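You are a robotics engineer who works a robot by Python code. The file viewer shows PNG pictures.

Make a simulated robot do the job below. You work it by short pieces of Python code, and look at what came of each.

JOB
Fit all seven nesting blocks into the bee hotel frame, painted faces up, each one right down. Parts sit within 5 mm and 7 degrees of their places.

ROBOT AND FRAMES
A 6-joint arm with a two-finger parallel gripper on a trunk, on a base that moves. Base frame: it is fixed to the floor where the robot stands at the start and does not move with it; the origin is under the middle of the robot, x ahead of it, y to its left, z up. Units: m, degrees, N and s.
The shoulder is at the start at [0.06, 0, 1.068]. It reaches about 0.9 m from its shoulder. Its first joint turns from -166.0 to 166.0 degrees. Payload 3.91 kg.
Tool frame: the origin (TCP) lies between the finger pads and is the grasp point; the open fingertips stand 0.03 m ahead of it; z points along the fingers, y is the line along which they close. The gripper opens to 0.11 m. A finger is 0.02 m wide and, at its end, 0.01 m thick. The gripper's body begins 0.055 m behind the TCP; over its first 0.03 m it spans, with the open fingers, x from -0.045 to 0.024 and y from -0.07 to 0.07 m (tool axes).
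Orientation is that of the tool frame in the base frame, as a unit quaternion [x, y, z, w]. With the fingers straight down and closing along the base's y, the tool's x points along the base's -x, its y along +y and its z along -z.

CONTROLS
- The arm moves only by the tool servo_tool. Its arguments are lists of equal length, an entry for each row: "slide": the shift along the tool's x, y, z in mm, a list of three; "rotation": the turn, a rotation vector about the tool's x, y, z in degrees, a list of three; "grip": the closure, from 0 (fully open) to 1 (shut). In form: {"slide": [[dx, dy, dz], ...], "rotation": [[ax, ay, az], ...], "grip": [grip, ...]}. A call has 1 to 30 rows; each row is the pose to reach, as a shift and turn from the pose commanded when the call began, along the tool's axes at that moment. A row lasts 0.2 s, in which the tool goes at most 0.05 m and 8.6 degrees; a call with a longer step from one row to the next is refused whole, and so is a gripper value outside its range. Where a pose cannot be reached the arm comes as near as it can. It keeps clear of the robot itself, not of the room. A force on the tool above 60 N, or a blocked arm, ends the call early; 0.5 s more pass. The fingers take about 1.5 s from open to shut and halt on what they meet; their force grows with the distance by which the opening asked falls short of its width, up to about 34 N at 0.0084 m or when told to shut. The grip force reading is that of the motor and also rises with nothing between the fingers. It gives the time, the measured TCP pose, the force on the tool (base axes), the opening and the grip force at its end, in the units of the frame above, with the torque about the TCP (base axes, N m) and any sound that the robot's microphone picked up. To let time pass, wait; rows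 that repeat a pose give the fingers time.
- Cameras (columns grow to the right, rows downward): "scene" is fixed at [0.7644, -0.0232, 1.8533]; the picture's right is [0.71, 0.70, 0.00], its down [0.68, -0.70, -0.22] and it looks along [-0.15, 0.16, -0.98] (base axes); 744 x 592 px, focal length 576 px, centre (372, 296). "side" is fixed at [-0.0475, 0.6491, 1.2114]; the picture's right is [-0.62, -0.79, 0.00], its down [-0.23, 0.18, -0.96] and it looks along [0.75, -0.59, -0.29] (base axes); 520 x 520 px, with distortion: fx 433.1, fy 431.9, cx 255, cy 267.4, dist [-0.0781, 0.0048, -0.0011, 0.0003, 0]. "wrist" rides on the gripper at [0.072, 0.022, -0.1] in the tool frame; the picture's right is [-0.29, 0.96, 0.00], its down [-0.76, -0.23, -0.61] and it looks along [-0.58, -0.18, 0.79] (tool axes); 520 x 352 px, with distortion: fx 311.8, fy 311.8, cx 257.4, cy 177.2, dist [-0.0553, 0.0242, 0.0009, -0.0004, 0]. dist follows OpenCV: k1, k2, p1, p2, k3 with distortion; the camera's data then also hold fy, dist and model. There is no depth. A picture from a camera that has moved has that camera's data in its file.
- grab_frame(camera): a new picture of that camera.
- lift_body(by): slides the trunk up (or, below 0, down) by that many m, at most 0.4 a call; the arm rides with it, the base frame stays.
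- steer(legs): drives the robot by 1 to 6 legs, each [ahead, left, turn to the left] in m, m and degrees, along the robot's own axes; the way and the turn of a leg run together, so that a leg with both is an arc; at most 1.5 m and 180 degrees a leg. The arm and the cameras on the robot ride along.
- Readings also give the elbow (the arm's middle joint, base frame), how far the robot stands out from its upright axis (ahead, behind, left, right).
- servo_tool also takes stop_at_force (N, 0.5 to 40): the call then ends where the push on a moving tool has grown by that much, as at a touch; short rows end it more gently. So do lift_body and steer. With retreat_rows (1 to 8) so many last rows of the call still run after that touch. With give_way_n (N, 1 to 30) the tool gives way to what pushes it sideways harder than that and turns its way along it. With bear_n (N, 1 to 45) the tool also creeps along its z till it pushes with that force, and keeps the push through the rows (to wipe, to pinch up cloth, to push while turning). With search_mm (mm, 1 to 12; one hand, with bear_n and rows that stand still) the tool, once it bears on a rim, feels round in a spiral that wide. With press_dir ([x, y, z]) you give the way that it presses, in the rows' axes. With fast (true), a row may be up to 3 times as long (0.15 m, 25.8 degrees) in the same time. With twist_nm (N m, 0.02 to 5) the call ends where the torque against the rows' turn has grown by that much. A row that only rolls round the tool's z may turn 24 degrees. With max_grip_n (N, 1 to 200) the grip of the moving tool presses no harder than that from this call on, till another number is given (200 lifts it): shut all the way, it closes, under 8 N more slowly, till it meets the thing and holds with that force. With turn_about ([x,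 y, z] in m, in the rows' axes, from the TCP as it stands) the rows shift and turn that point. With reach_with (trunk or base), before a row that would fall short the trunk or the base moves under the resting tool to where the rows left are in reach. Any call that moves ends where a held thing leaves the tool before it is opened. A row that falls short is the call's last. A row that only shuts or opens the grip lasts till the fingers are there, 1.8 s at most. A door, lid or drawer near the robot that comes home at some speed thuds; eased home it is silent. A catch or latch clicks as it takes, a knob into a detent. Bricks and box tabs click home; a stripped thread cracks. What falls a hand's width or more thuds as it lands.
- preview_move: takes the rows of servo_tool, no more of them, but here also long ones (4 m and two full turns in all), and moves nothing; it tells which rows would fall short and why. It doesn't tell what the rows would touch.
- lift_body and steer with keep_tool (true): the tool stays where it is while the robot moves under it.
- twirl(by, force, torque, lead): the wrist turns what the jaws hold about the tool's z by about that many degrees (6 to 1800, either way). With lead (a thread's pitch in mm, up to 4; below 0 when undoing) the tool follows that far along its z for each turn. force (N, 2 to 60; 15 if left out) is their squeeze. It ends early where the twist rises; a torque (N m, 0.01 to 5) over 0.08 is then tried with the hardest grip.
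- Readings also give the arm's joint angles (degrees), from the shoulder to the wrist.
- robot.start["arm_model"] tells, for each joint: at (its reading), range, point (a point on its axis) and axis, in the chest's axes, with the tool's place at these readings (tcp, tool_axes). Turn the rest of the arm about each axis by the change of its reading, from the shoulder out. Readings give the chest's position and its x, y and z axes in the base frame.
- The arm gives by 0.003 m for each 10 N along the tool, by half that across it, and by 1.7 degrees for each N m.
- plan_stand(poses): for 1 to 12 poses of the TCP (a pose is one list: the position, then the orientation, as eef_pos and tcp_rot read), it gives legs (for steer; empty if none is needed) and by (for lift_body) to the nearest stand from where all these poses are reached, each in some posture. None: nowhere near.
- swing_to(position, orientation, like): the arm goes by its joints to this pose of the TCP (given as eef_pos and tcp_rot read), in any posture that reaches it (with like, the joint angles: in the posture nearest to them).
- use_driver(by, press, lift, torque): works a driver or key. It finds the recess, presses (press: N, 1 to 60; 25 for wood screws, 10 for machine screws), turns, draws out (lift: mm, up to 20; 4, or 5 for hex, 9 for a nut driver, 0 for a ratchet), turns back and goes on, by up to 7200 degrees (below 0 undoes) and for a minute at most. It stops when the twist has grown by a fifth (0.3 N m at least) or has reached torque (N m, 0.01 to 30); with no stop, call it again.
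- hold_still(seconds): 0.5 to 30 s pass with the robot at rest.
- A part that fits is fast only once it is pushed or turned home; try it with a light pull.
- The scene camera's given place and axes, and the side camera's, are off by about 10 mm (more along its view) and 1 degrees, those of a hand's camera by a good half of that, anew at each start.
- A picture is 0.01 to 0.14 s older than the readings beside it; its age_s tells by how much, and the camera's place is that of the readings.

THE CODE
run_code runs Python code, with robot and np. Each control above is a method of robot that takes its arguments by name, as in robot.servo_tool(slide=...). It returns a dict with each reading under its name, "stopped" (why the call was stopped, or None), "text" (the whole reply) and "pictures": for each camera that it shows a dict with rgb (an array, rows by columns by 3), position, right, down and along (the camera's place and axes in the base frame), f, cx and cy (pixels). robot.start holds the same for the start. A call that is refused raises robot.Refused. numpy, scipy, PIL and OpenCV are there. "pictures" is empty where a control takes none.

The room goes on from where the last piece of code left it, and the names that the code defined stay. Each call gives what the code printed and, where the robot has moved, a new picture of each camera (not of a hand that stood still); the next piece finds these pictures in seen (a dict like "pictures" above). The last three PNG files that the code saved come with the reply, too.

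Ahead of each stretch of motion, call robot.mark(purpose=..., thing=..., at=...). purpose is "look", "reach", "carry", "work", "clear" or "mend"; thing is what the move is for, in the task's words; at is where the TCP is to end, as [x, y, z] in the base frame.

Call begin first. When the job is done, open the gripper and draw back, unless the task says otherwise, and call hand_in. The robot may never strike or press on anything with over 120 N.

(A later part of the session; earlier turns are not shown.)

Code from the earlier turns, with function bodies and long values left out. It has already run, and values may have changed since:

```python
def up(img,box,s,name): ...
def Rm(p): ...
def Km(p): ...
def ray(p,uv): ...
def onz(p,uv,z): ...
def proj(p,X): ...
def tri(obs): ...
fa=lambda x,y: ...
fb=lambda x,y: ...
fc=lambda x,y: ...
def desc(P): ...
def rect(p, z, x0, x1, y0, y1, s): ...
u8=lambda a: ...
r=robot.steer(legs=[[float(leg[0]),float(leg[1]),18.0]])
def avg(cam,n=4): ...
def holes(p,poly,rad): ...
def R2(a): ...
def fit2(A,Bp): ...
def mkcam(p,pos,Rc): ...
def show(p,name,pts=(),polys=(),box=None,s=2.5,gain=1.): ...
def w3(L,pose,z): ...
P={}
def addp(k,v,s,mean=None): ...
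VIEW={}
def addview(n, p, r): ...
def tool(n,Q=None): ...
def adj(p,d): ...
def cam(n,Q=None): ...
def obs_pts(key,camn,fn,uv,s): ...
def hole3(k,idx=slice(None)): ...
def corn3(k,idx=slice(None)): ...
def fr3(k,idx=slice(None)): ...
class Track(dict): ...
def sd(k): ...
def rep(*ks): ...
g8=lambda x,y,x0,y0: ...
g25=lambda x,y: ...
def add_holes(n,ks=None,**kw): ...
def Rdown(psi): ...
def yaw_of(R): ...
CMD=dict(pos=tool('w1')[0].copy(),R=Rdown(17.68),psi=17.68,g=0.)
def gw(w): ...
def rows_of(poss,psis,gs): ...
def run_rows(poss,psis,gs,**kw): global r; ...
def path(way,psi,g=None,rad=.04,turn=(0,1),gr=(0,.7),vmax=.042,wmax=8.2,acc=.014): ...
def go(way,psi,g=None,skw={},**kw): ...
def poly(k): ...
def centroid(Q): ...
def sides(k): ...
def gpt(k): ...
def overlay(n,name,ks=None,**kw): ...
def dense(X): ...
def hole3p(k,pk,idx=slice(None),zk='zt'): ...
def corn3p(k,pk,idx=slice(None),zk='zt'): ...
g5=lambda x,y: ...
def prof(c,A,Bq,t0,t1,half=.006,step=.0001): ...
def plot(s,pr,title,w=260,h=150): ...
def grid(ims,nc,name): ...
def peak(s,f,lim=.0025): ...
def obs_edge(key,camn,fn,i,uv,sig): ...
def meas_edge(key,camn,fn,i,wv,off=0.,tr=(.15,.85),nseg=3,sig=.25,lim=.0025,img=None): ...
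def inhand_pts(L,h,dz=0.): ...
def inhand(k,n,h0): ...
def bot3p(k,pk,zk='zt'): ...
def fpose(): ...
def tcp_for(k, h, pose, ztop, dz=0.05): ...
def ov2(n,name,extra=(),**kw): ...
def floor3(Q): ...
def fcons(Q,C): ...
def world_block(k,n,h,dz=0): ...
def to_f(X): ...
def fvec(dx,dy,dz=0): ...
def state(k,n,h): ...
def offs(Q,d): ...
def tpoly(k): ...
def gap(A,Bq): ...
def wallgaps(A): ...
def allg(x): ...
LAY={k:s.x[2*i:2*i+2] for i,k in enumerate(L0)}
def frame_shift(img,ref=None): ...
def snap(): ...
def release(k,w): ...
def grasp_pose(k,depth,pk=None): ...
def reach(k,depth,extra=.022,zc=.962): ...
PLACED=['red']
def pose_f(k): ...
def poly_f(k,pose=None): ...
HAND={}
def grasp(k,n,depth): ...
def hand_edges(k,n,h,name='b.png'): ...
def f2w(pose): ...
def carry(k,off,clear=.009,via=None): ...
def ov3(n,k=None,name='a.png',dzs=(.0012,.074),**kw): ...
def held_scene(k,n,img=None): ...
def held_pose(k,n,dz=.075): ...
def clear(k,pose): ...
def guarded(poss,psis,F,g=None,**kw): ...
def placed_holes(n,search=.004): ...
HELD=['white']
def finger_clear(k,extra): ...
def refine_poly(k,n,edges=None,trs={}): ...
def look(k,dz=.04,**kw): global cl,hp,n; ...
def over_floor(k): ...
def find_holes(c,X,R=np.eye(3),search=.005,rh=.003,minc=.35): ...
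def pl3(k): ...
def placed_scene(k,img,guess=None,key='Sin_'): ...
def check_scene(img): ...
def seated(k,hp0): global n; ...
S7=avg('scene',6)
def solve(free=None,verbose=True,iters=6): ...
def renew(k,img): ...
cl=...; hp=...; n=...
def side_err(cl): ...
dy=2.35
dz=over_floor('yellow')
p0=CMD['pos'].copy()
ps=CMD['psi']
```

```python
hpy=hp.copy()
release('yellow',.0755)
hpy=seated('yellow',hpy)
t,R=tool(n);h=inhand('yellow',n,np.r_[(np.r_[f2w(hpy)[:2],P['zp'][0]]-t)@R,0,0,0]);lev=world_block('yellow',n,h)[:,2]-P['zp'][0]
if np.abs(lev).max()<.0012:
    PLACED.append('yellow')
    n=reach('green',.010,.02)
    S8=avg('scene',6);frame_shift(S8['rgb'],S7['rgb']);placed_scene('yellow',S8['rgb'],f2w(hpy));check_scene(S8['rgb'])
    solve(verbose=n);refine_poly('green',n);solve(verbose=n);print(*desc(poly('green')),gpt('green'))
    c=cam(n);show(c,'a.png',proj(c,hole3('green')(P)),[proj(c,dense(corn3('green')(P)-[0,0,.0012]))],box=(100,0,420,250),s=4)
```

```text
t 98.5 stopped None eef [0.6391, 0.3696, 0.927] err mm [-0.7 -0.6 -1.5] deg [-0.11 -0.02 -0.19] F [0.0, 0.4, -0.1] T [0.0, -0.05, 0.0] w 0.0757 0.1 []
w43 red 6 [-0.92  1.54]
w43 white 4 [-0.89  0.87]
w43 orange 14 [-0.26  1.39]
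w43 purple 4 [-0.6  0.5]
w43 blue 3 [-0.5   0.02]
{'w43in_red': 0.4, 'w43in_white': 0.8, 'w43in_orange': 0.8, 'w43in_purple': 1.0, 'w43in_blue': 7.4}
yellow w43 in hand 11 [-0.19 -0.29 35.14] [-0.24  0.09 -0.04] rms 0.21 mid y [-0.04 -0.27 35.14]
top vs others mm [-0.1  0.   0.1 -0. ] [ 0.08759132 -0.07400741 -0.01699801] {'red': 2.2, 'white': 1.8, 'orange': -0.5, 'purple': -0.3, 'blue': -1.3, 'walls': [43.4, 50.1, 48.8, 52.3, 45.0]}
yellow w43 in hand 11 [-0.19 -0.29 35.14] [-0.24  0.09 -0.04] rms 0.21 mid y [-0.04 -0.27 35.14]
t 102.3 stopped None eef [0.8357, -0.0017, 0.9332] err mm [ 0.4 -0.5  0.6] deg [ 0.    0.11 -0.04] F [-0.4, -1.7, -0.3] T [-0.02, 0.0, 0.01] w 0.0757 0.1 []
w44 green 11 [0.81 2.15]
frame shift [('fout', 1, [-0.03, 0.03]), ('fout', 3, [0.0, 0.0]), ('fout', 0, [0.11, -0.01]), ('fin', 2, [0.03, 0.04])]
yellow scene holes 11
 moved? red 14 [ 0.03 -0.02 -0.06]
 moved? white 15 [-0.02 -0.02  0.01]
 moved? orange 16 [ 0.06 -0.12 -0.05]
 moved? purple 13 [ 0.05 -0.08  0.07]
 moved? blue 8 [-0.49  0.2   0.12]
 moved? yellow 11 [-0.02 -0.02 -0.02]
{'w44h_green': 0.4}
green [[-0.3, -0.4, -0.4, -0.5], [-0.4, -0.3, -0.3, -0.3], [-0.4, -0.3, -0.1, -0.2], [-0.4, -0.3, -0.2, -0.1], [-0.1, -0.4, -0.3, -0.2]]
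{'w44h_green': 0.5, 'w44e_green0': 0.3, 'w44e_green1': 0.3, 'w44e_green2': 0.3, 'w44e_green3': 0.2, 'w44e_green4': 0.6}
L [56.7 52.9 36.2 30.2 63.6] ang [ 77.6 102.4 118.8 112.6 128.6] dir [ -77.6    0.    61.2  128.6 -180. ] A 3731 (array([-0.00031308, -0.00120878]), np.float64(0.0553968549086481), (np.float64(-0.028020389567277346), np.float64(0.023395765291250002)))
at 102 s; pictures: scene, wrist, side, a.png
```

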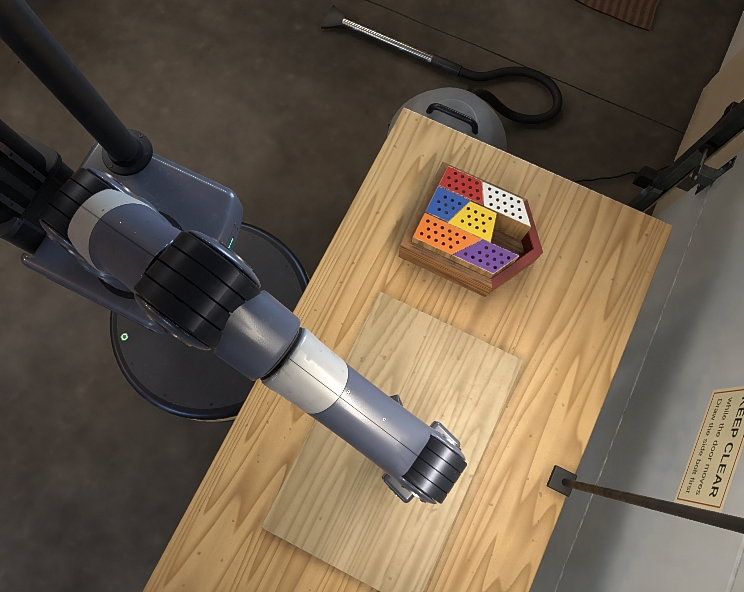

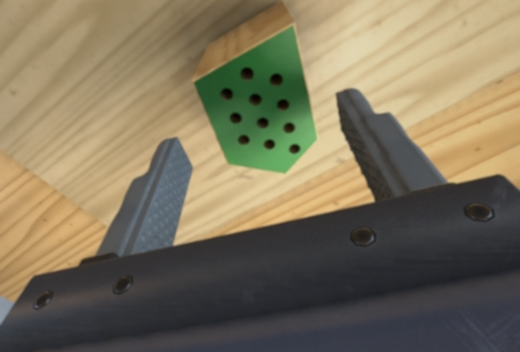

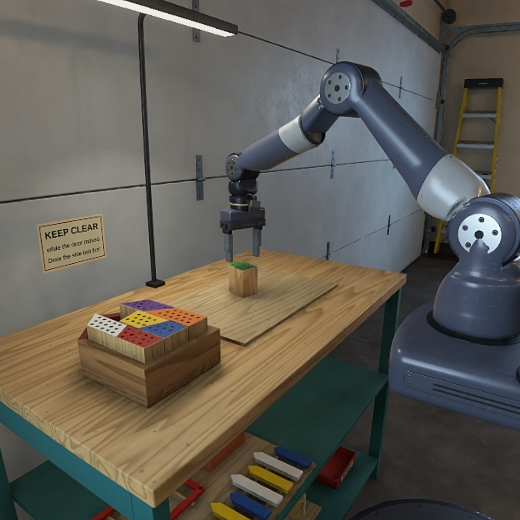

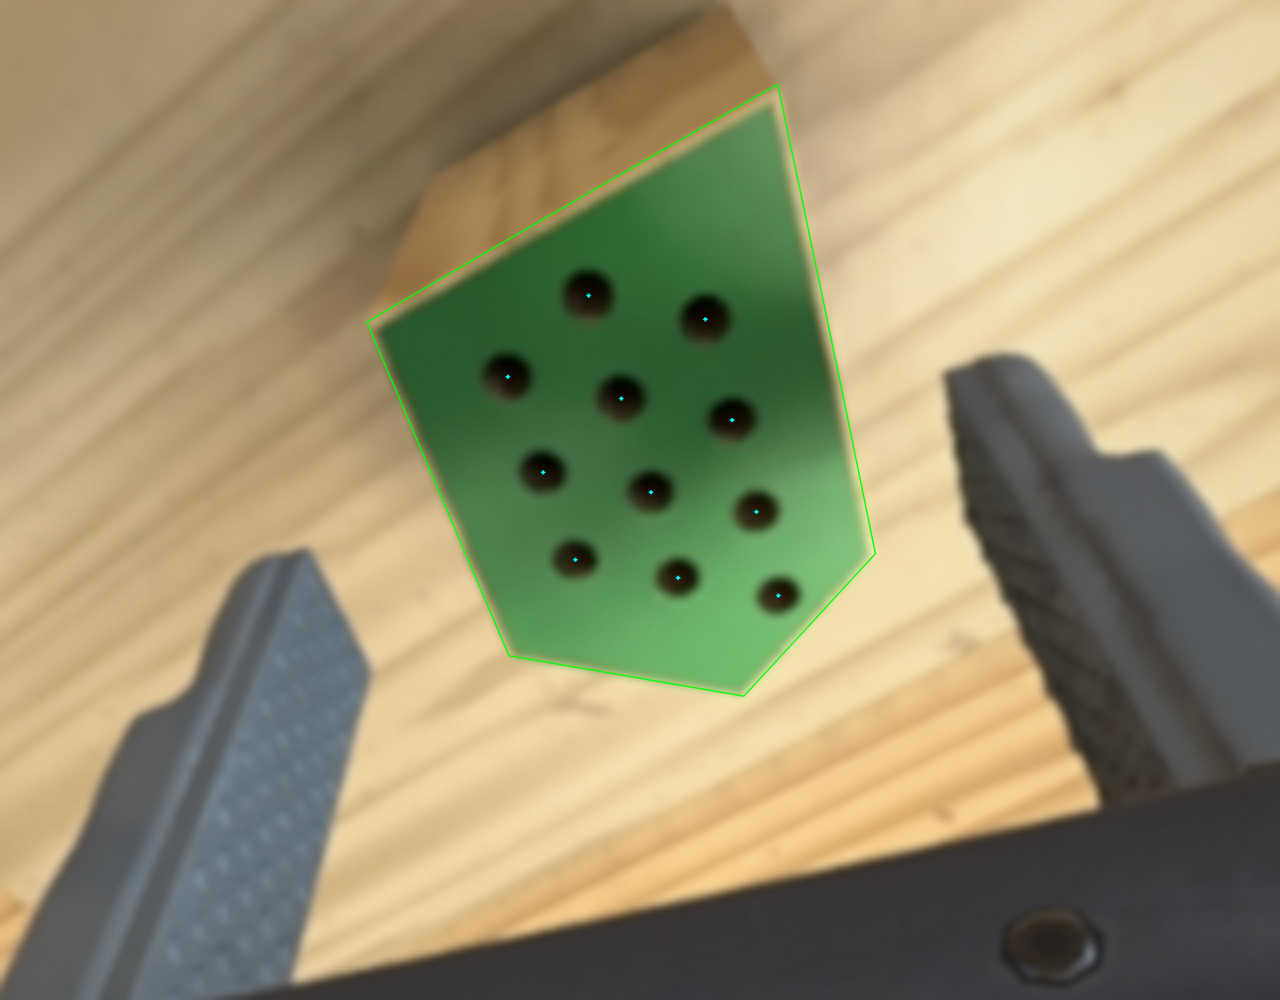

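```python
renew('blue',S8['rgb']);solve(verbose='Sin')
for off in[(0,0),(0,-.6),(-1,-.6),(1,-.6)]:print(off,clear('green',np.r_[LAY['green']+np.array(off)/1e3,0]))
n0,h0=grasp('green',n,.0095)
if 'green' in HAND and .05<r['width']<.06:
    HELD[0]='green'
    n=carry('green',(.7,-.6),clear=.007);placed_holes(n);held_scene('green',n);solve(verbose=n);state('green',n,HAND['green']);hp=held_pose('green',n);cl=clear('green',hp);print(hp,cl);ov3(n,'green',box=(60,0,460,260),s=3.2)
```

```text
blue scene holes 8
{'Sin_white': 0.6, 'Sin_orange': 0.6, 'Sin_purple': 0.6, 'Sin_red': 0.6, 'Sin_yellow': 0.5, 'Sin_blue': 0.5}
(0, 0) {'red': 28.9, 'white': 0.5, 'orange': 18.3, 'purple': 1.5, 'blue': 52.2, 'yellow': 3.2, 'walls': [118.2, 51.9, 0.1, -0.7, 43.6]}
(0, -0.6) {'red': 28.7, 'white': 1.1, 'orange': 18.2, 'purple': 0.9, 'blue': 52.1, 'yellow': 3.1, 'walls': [118.2, 51.3, -0.1, -0.4, 44.2]}
(-1, -0.6) {'red': 27.8, 'white': 1.1, 'orange': 17.2, 'purple': 0.9, 'blue': 51.1, 'yellow': 2.1, 'walls': [117.2, 51.3, 0.7, 0.4, 44.2]}
(1, -0.6) {'red': 29.7, 'white': 1.1, 'orange': 19.1, 'purple': 0.9, 'blue': 53.0, 'yellow': 4.1, 'walls': [119.2, 51.3, -1.0, -1.1, 44.2]}
t 103.5 stopped None eef [0.8346, -0.0003, 0.9001] err mm [-0.6 -0.3 -1. ] deg [ 0.    0.11 -0.05] F [0.1, 0.2, -0.1] T [-0.04, 0.0, 0.0] w 0.0757 0.1 []
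green w45 in hand 6 [-0.42 -0.02 19.77] [ 0.73 -0.33  0.34] rms 0.41 mid y [-0.1  -1.23 19.75]
t 104.7 stopped None eef [0.8347, -0.0002, 0.9005] err mm [-0.5 -0.2 -0.6] deg [-0.11  0.23 -0.05] F [-1.2, 0.1, 1.1] T [0.04, 0.01, 0.0] w 0.0546 34.1 []
green w46 in hand 6 [-0.41  1.36 19.69] [-0.15  0.51 -0.07] rms 0.42 mid y [-0.1   0.15 19.69]
t 108.9 stopped None eef [0.7074, 0.39, 0.9921] err mm [-0.1 -2.2 -1.7] deg [0.1  0.13 0.06] F [0.4, 0.2, -0.3] T [-0.02, -0.03, 0.02] w 0.0546 34.1 []
green w47 in hand 10 [-0.44  1.41 19.87] [ 0.33 -0.12  0.1 ] rms 0.56 mid y [-0.13  0.2  19.87]
w47 white 6 [-1.44  0.33]
w47 purple 10 [-1.5   0.14]
w47 yellow 1 [-1.4   0.25]
{'w47in_white': 0.4, 'w47in_purple': 0.5, 'w47in_yellow': 0.3}
 at rim level [[119.8, -46.1], [131.9, -101.5], [184.7, -101.6], [202.2, -69.9], [183.4, -46.2]] 
 bottom [[119.8, -46.4], [131.9, -101.8], [184.7, -101.9], [202.2, -70.1], [183.4, -46.5]] over floor [80.1 80.4 80.4 80.2 80.1] yaw -0.09
 true-cmd [ 0.2 -0.7 -1.9] [0.03 0.14 0.08]
[ 0.15994723 -0.07290694 -0.08951686] {'red': 29.7, 'white': 2.1, 'orange': 19.0, 'purple': -0.3, 'blue': 53.0, 'yellow': 4.1, 'walls': [119.4, 50.2, -1.7, -0.5, 45.3]}
at 109 s; pictures: scene, wrist, side, a.png
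```

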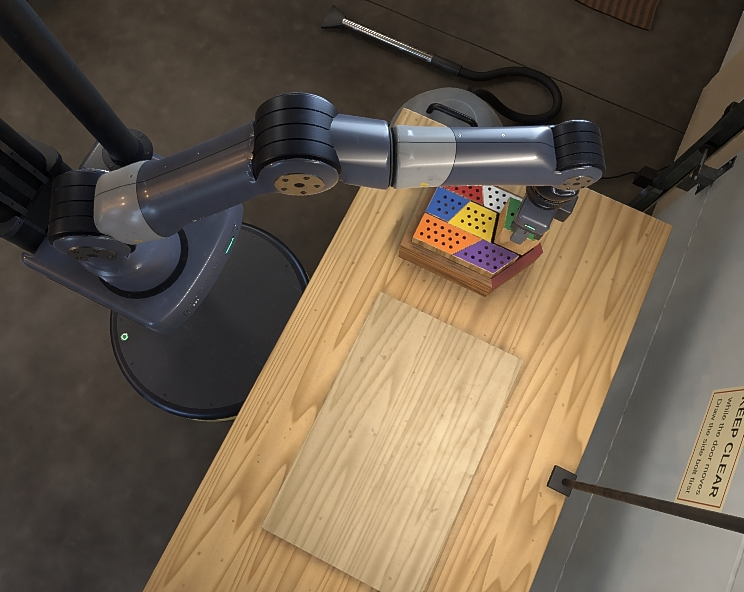

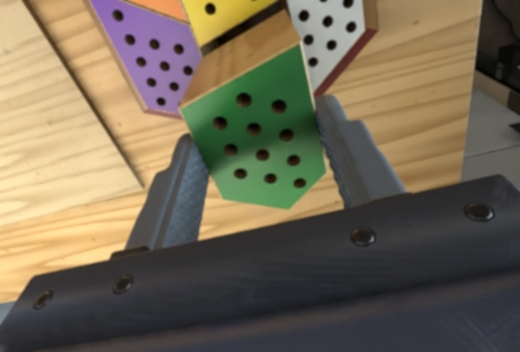

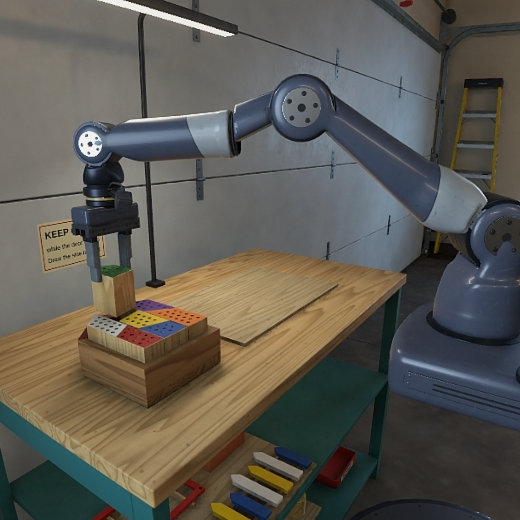

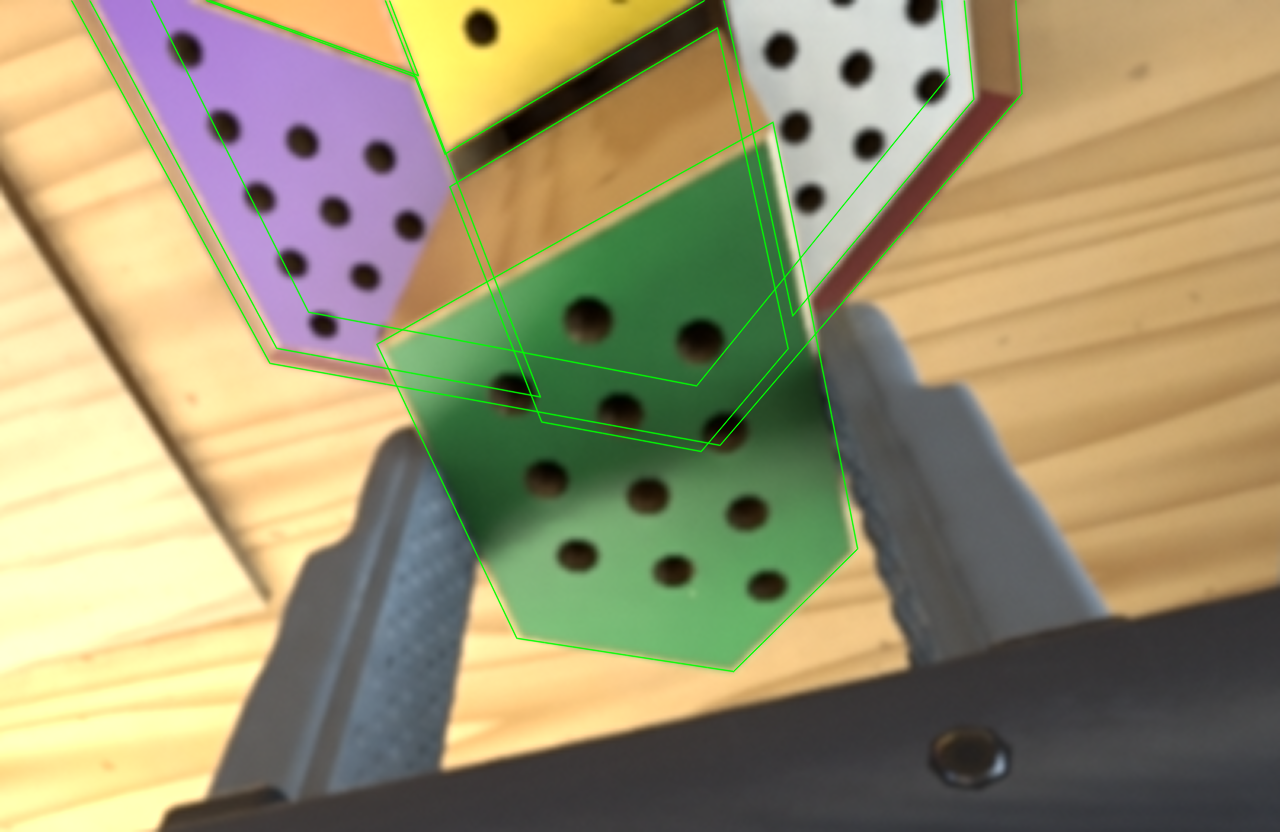

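```python
p0=CMD['pos'].copy();ps=CMD['psi']+.1;dy=.6;dz=over_floor('green')
guarded([p0+fvec(-1,dy,-2),p0+fvec(-1.8,dy,-9),p0+fvec(-2.9,dy,-22),p0+fvec(-2.9,dy,-36),p0+fvec(-2.7,dy,-dz+15)],ps,7)
look('green',.05);print(over_floor('green'),np.array(r['force'][:2])@R2(fpose()[2]))
```

```text
t 112.0 stopped None eef [0.7054, 0.3924, 0.9296] err mm [0.6 0.5 0.2] deg [-0.02  0.11 -0.04] F [0.3, 0.3, -1.8] T [0.02, 0.03, 0.04] w 0.0546 33.4 []
green w48 in hand 8 [-0.5   1.38 19.91] [0.11 0.07 0.04] rms 0.8 mid y [-0.19  0.17 19.91]
w48 white 7 [1.1  0.26]
w48 purple 11 [1.24 0.12]
w48 yellow 2 [1.41 0.33]
scene sees held 1 [ 0.07 -0.57 -0.  ]
{'w48in_white': 0.2, 'w48in_purple': 0.4, 'w48in_yellow': 0.3, 'w48S_held': 0.5}
green w48 in hand 8 [-0.5   1.38 19.91] [0.11 0.07 0.04] rms 0.8 mid y [-0.19  0.17 19.91]
 at rim level [[118.0, -44.8], [130.1, -100.2], [182.9, -100.2], [200.4, -68.5], [181.5, -44.8]] 
 bottom [[117.8, -44.8], [129.9, -100.2], [182.7, -100.3], [200.2, -68.5], [181.3, -44.9]] over floor [18.3 18.3 18.1 18.  18. ] yaw -0.05
 true-cmd [0.9 0.3 0.4] [-0.03  0.15 -0.04]
[ 0.15800819 -0.07132073 -0.0463267 ] {'red': 28.1, 'white': 0.6, 'orange': 17.5, 'purple': 1.3, 'blue': 51.4, 'yellow': 2.5, 'walls': [117.5, 51.8, 0.8, 0.0, 43.7]}
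17.229982912249085 [0.37672326 0.19513992]
at 112 s; pictures: scene, wrist, side, a.png
```

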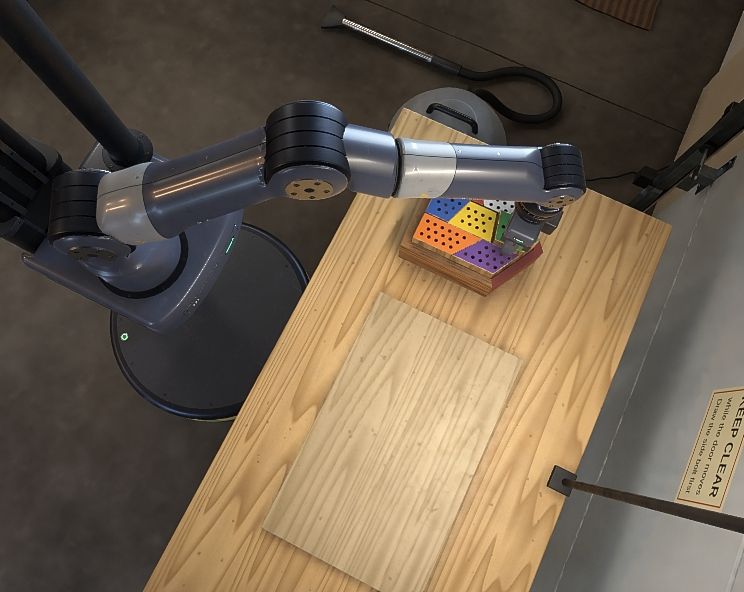

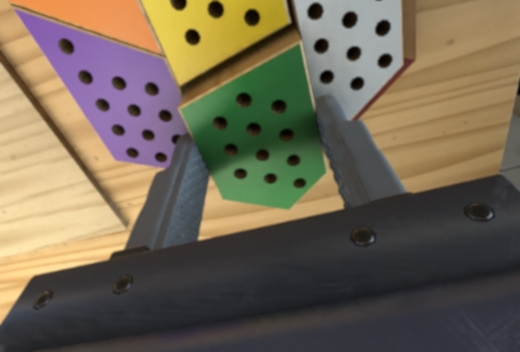

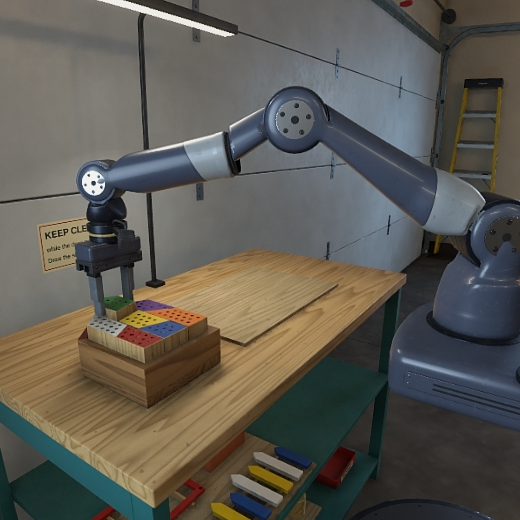

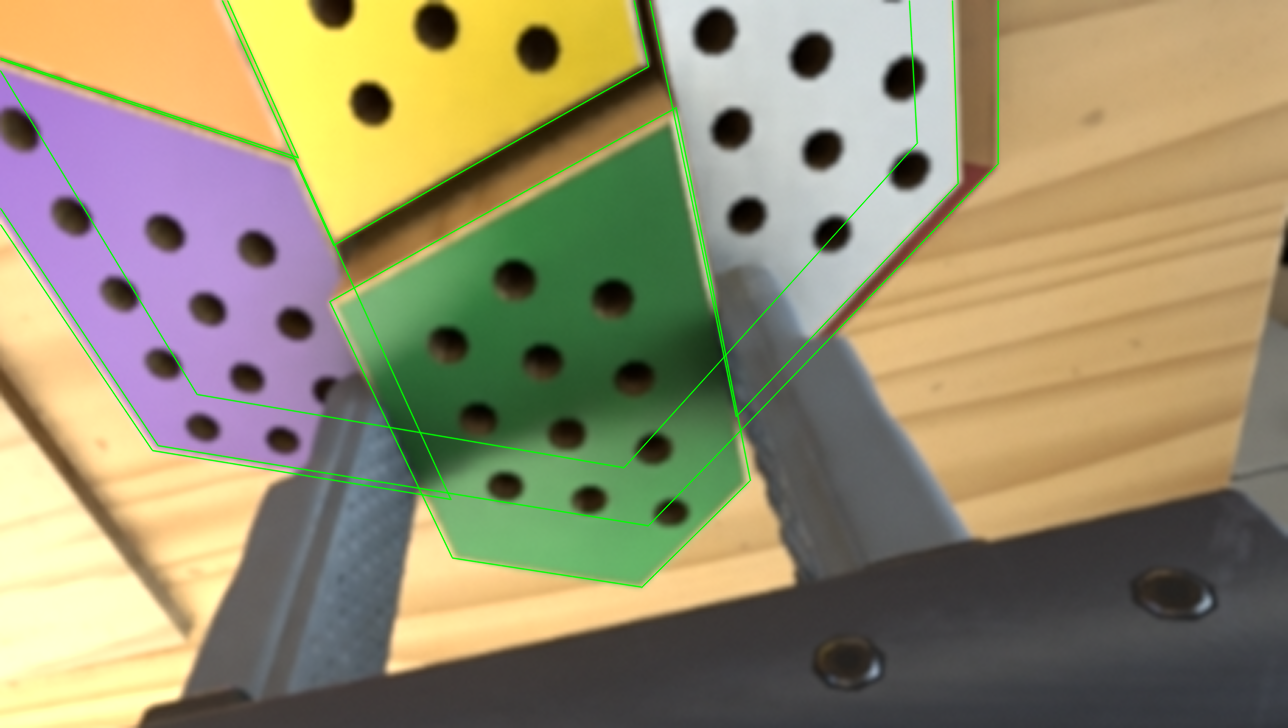

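```python
hpg=hp.copy()
release('green',.075)
hpg=seated('green',hpg)
t,R=tool(n);h=inhand('green',n,np.r_[(np.r_[f2w(hpg)[:2],P['zp'][0]]-t)@R,0,0,0]);lev=world_block('green',n,h)[:,2]-P['zp'][0]
if np.abs(lev).max()<.0012:
    PLACED.append('green')
    E=CMD['pos']+fvec(-200,-40,130)
    robot.mark(purpose='clear',thing='bee hotel frame',at=E.round(4).tolist())
    go([CMD['pos']+[0,0,.06],E],CMD['psi'],0.,rad=[(.04,.06)],gr=(.08,1))
    S9=avg('scene',6);D9=avg('side');frame_shift(S9['rgb']);placed_scene('green',S9['rgb'],f2w(hpg));check_scene(S9['rgb'])
    n=snap();placed_holes(n);solve(verbose=n)
    for k in PLACED: p=pose_f(k);print(k,'off its place mm',((p[:2]-LAY[k])*1e3).round(1),'deg',p[2].round(2))
    show(S9,'a.png',box=(385,150,555,305),s=5);show(D9,'b.png',box=(60,280,240,420),s=5,gain=1.3)
```

```text
t 112.8 stopped None eef [0.705, 0.3911, 0.9312] err mm [ 0.2 -0.8  1.8] deg [-0.04  0.23 -0.04] F [0.6, 0.2, 0.6] T [0.0, 0.02, -0.01] w 0.0754 0.0 []
w49 white 7 [1.21 0.2 ]
w49 purple 10 [-0.65  0.46]
w49 yellow 2 [ 0.24 -0.13]
{'w49in_white': 1.5, 'w49in_purple': 0.4, 'w49in_yellow': 0.3}
green w49 in hand 10 [-0.8   1.87 36.77] [ 0.23 -0.45  0.06] rms 0.47 mid y [-0.48  0.66 36.77]
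top vs others mm [-0.4 -0.1  0.1 -0.  -0.2] [ 0.15836561 -0.07132652 -0.05967883] {'red': 28.5, 'white': 0.6, 'orange': 17.8, 'purple': 1.3, 'blue': 51.8, 'yellow': 2.8, 'walls': [117.8, 51.8, 0.4, -0.3, 43.7]}
green w49 in hand 10 [-0.8   1.87 36.77] [ 0.23 -0.45  0.06] rms 0.47 mid y [-0.48  0.66 36.77]
t 115.9 stopped None eef [0.5268, 0.2939, 1.0601] err mm [0.5 0.6 0.7] deg [ 0.11  0.02 -0.04] F [0.3, 0.0, -1.0] T [0.0, 0.0, 0.0] w 0.1099 0.0 []
frame shift [('fout', 1, [0.72, -0.92]), ('fout', 3, [-0.0, -0.01]), ('fout', 0, [0.49, 0.24]), ('fin', 2, [0.98, 1.66])]
green scene holes 11
 moved? red 14 [ 0.04 -0.03 -0.03]
 moved? white 15 [-0.02 -0.03  0.02]
 moved? orange 16 [ 0.05 -0.12 -0.02]
 moved? purple 13 [ 0.07 -0.07 -0.  ]
 moved? blue 8 [ 0.    0.   -0.02]
 moved? yellow 11 [-0.03 -0.03 -0.11]
 moved? green 11 [ 0.03 -0.05  0.12]
w50 red 8 [0.29 0.4 ]
w50 white 13 [0.18 0.36]
w50 orange 16 [0.25 0.38]
w50 purple 9 [0.2  0.23]
w50 blue 8 [0.27 0.28]
w50 yellow 11 [0.25 0.31]
w50 green 3 [0.19 0.25]
{'w50in_red': 1.2, 'w50in_white': 0.3, 'w50in_orange': 0.4, 'w50in_purple': 0.3, 'w50in_blue': 0.3, 'w50in_yellow': 0.3, 'w50in_green': 0.5}
red off its place mm [-0.3 -0.2] deg -0.28
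white off its place mm [-1.3 -0.7] deg 0.15
orange off its place mm [-1.  -0.6] deg -0.02
purple off its place mm [-1.9 -0.5] deg 0.11
blue off its place mm [-0.4  0.1] deg -0.04
yellow off its place mm [-2.4 -1.9] deg 0.05
green off its place mm [-0.4 -0.2] deg -0.04
at 116 s; pictures: scene, wrist, side, a.png, b.png
```

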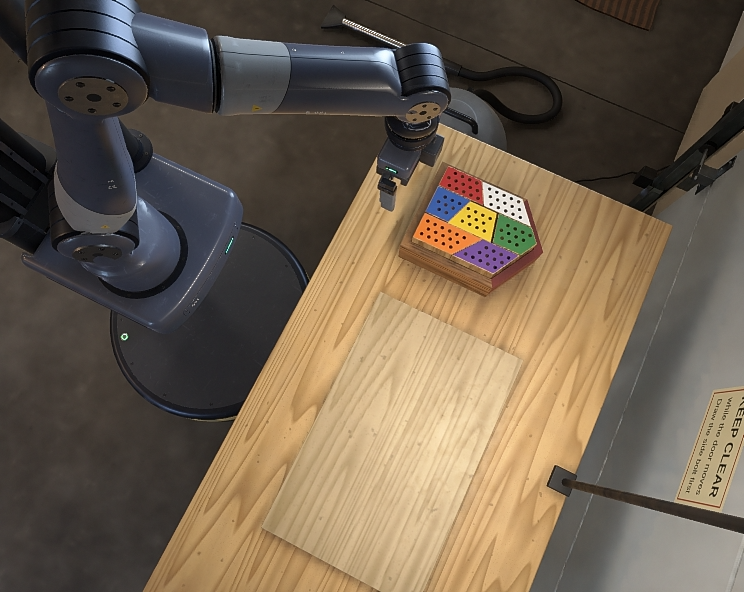

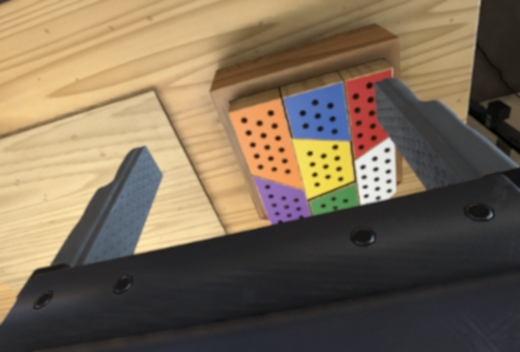

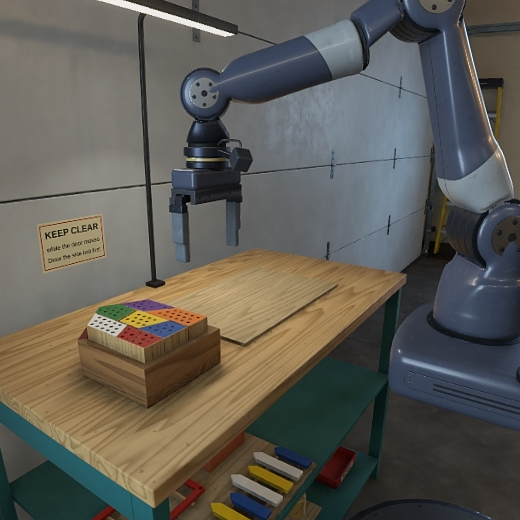

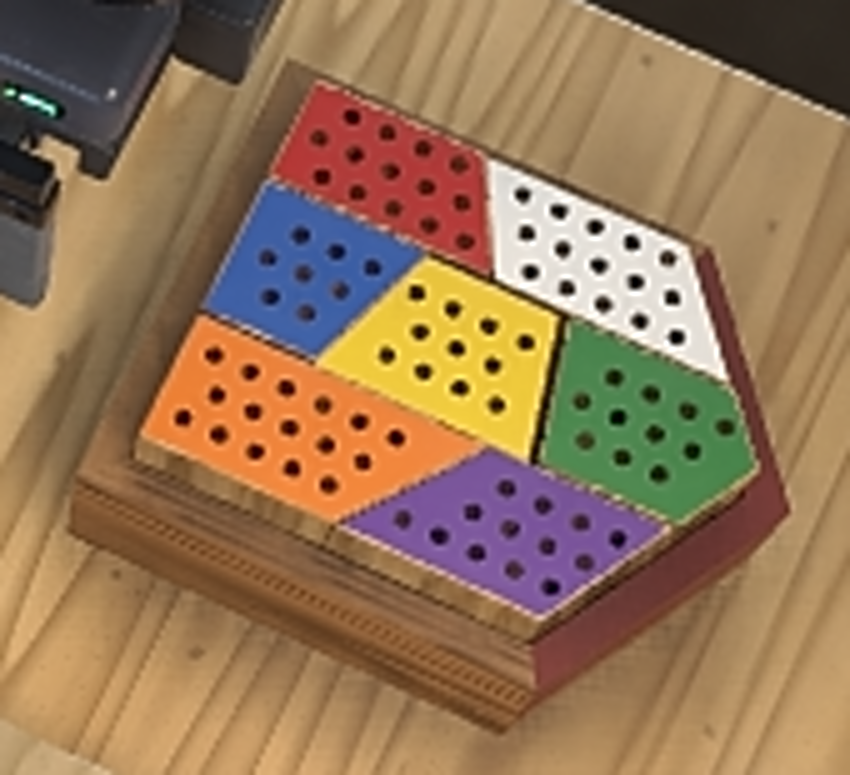

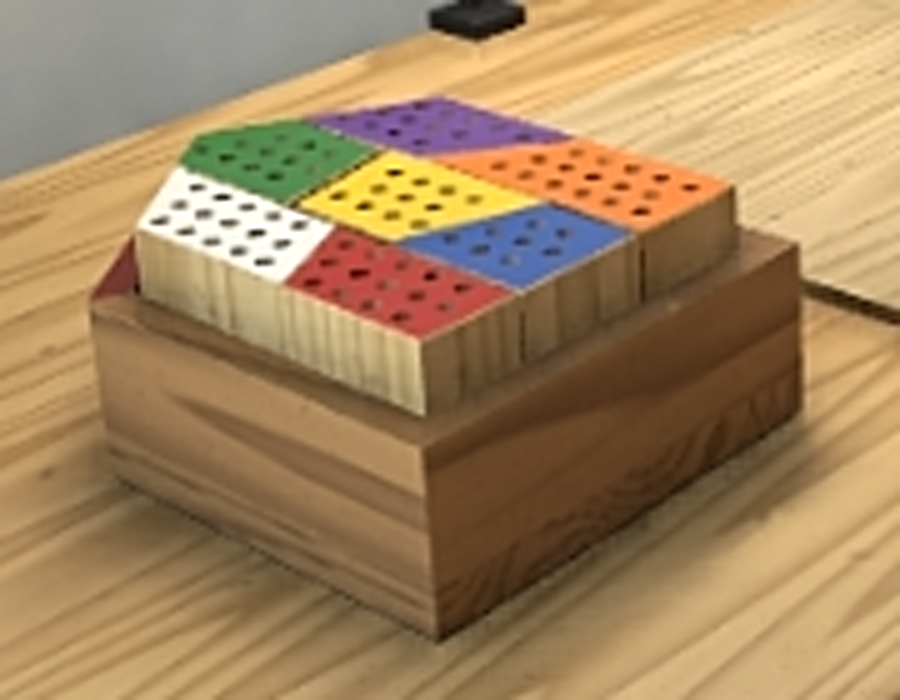

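Request:
hand_in()

```text
Handed in.
```

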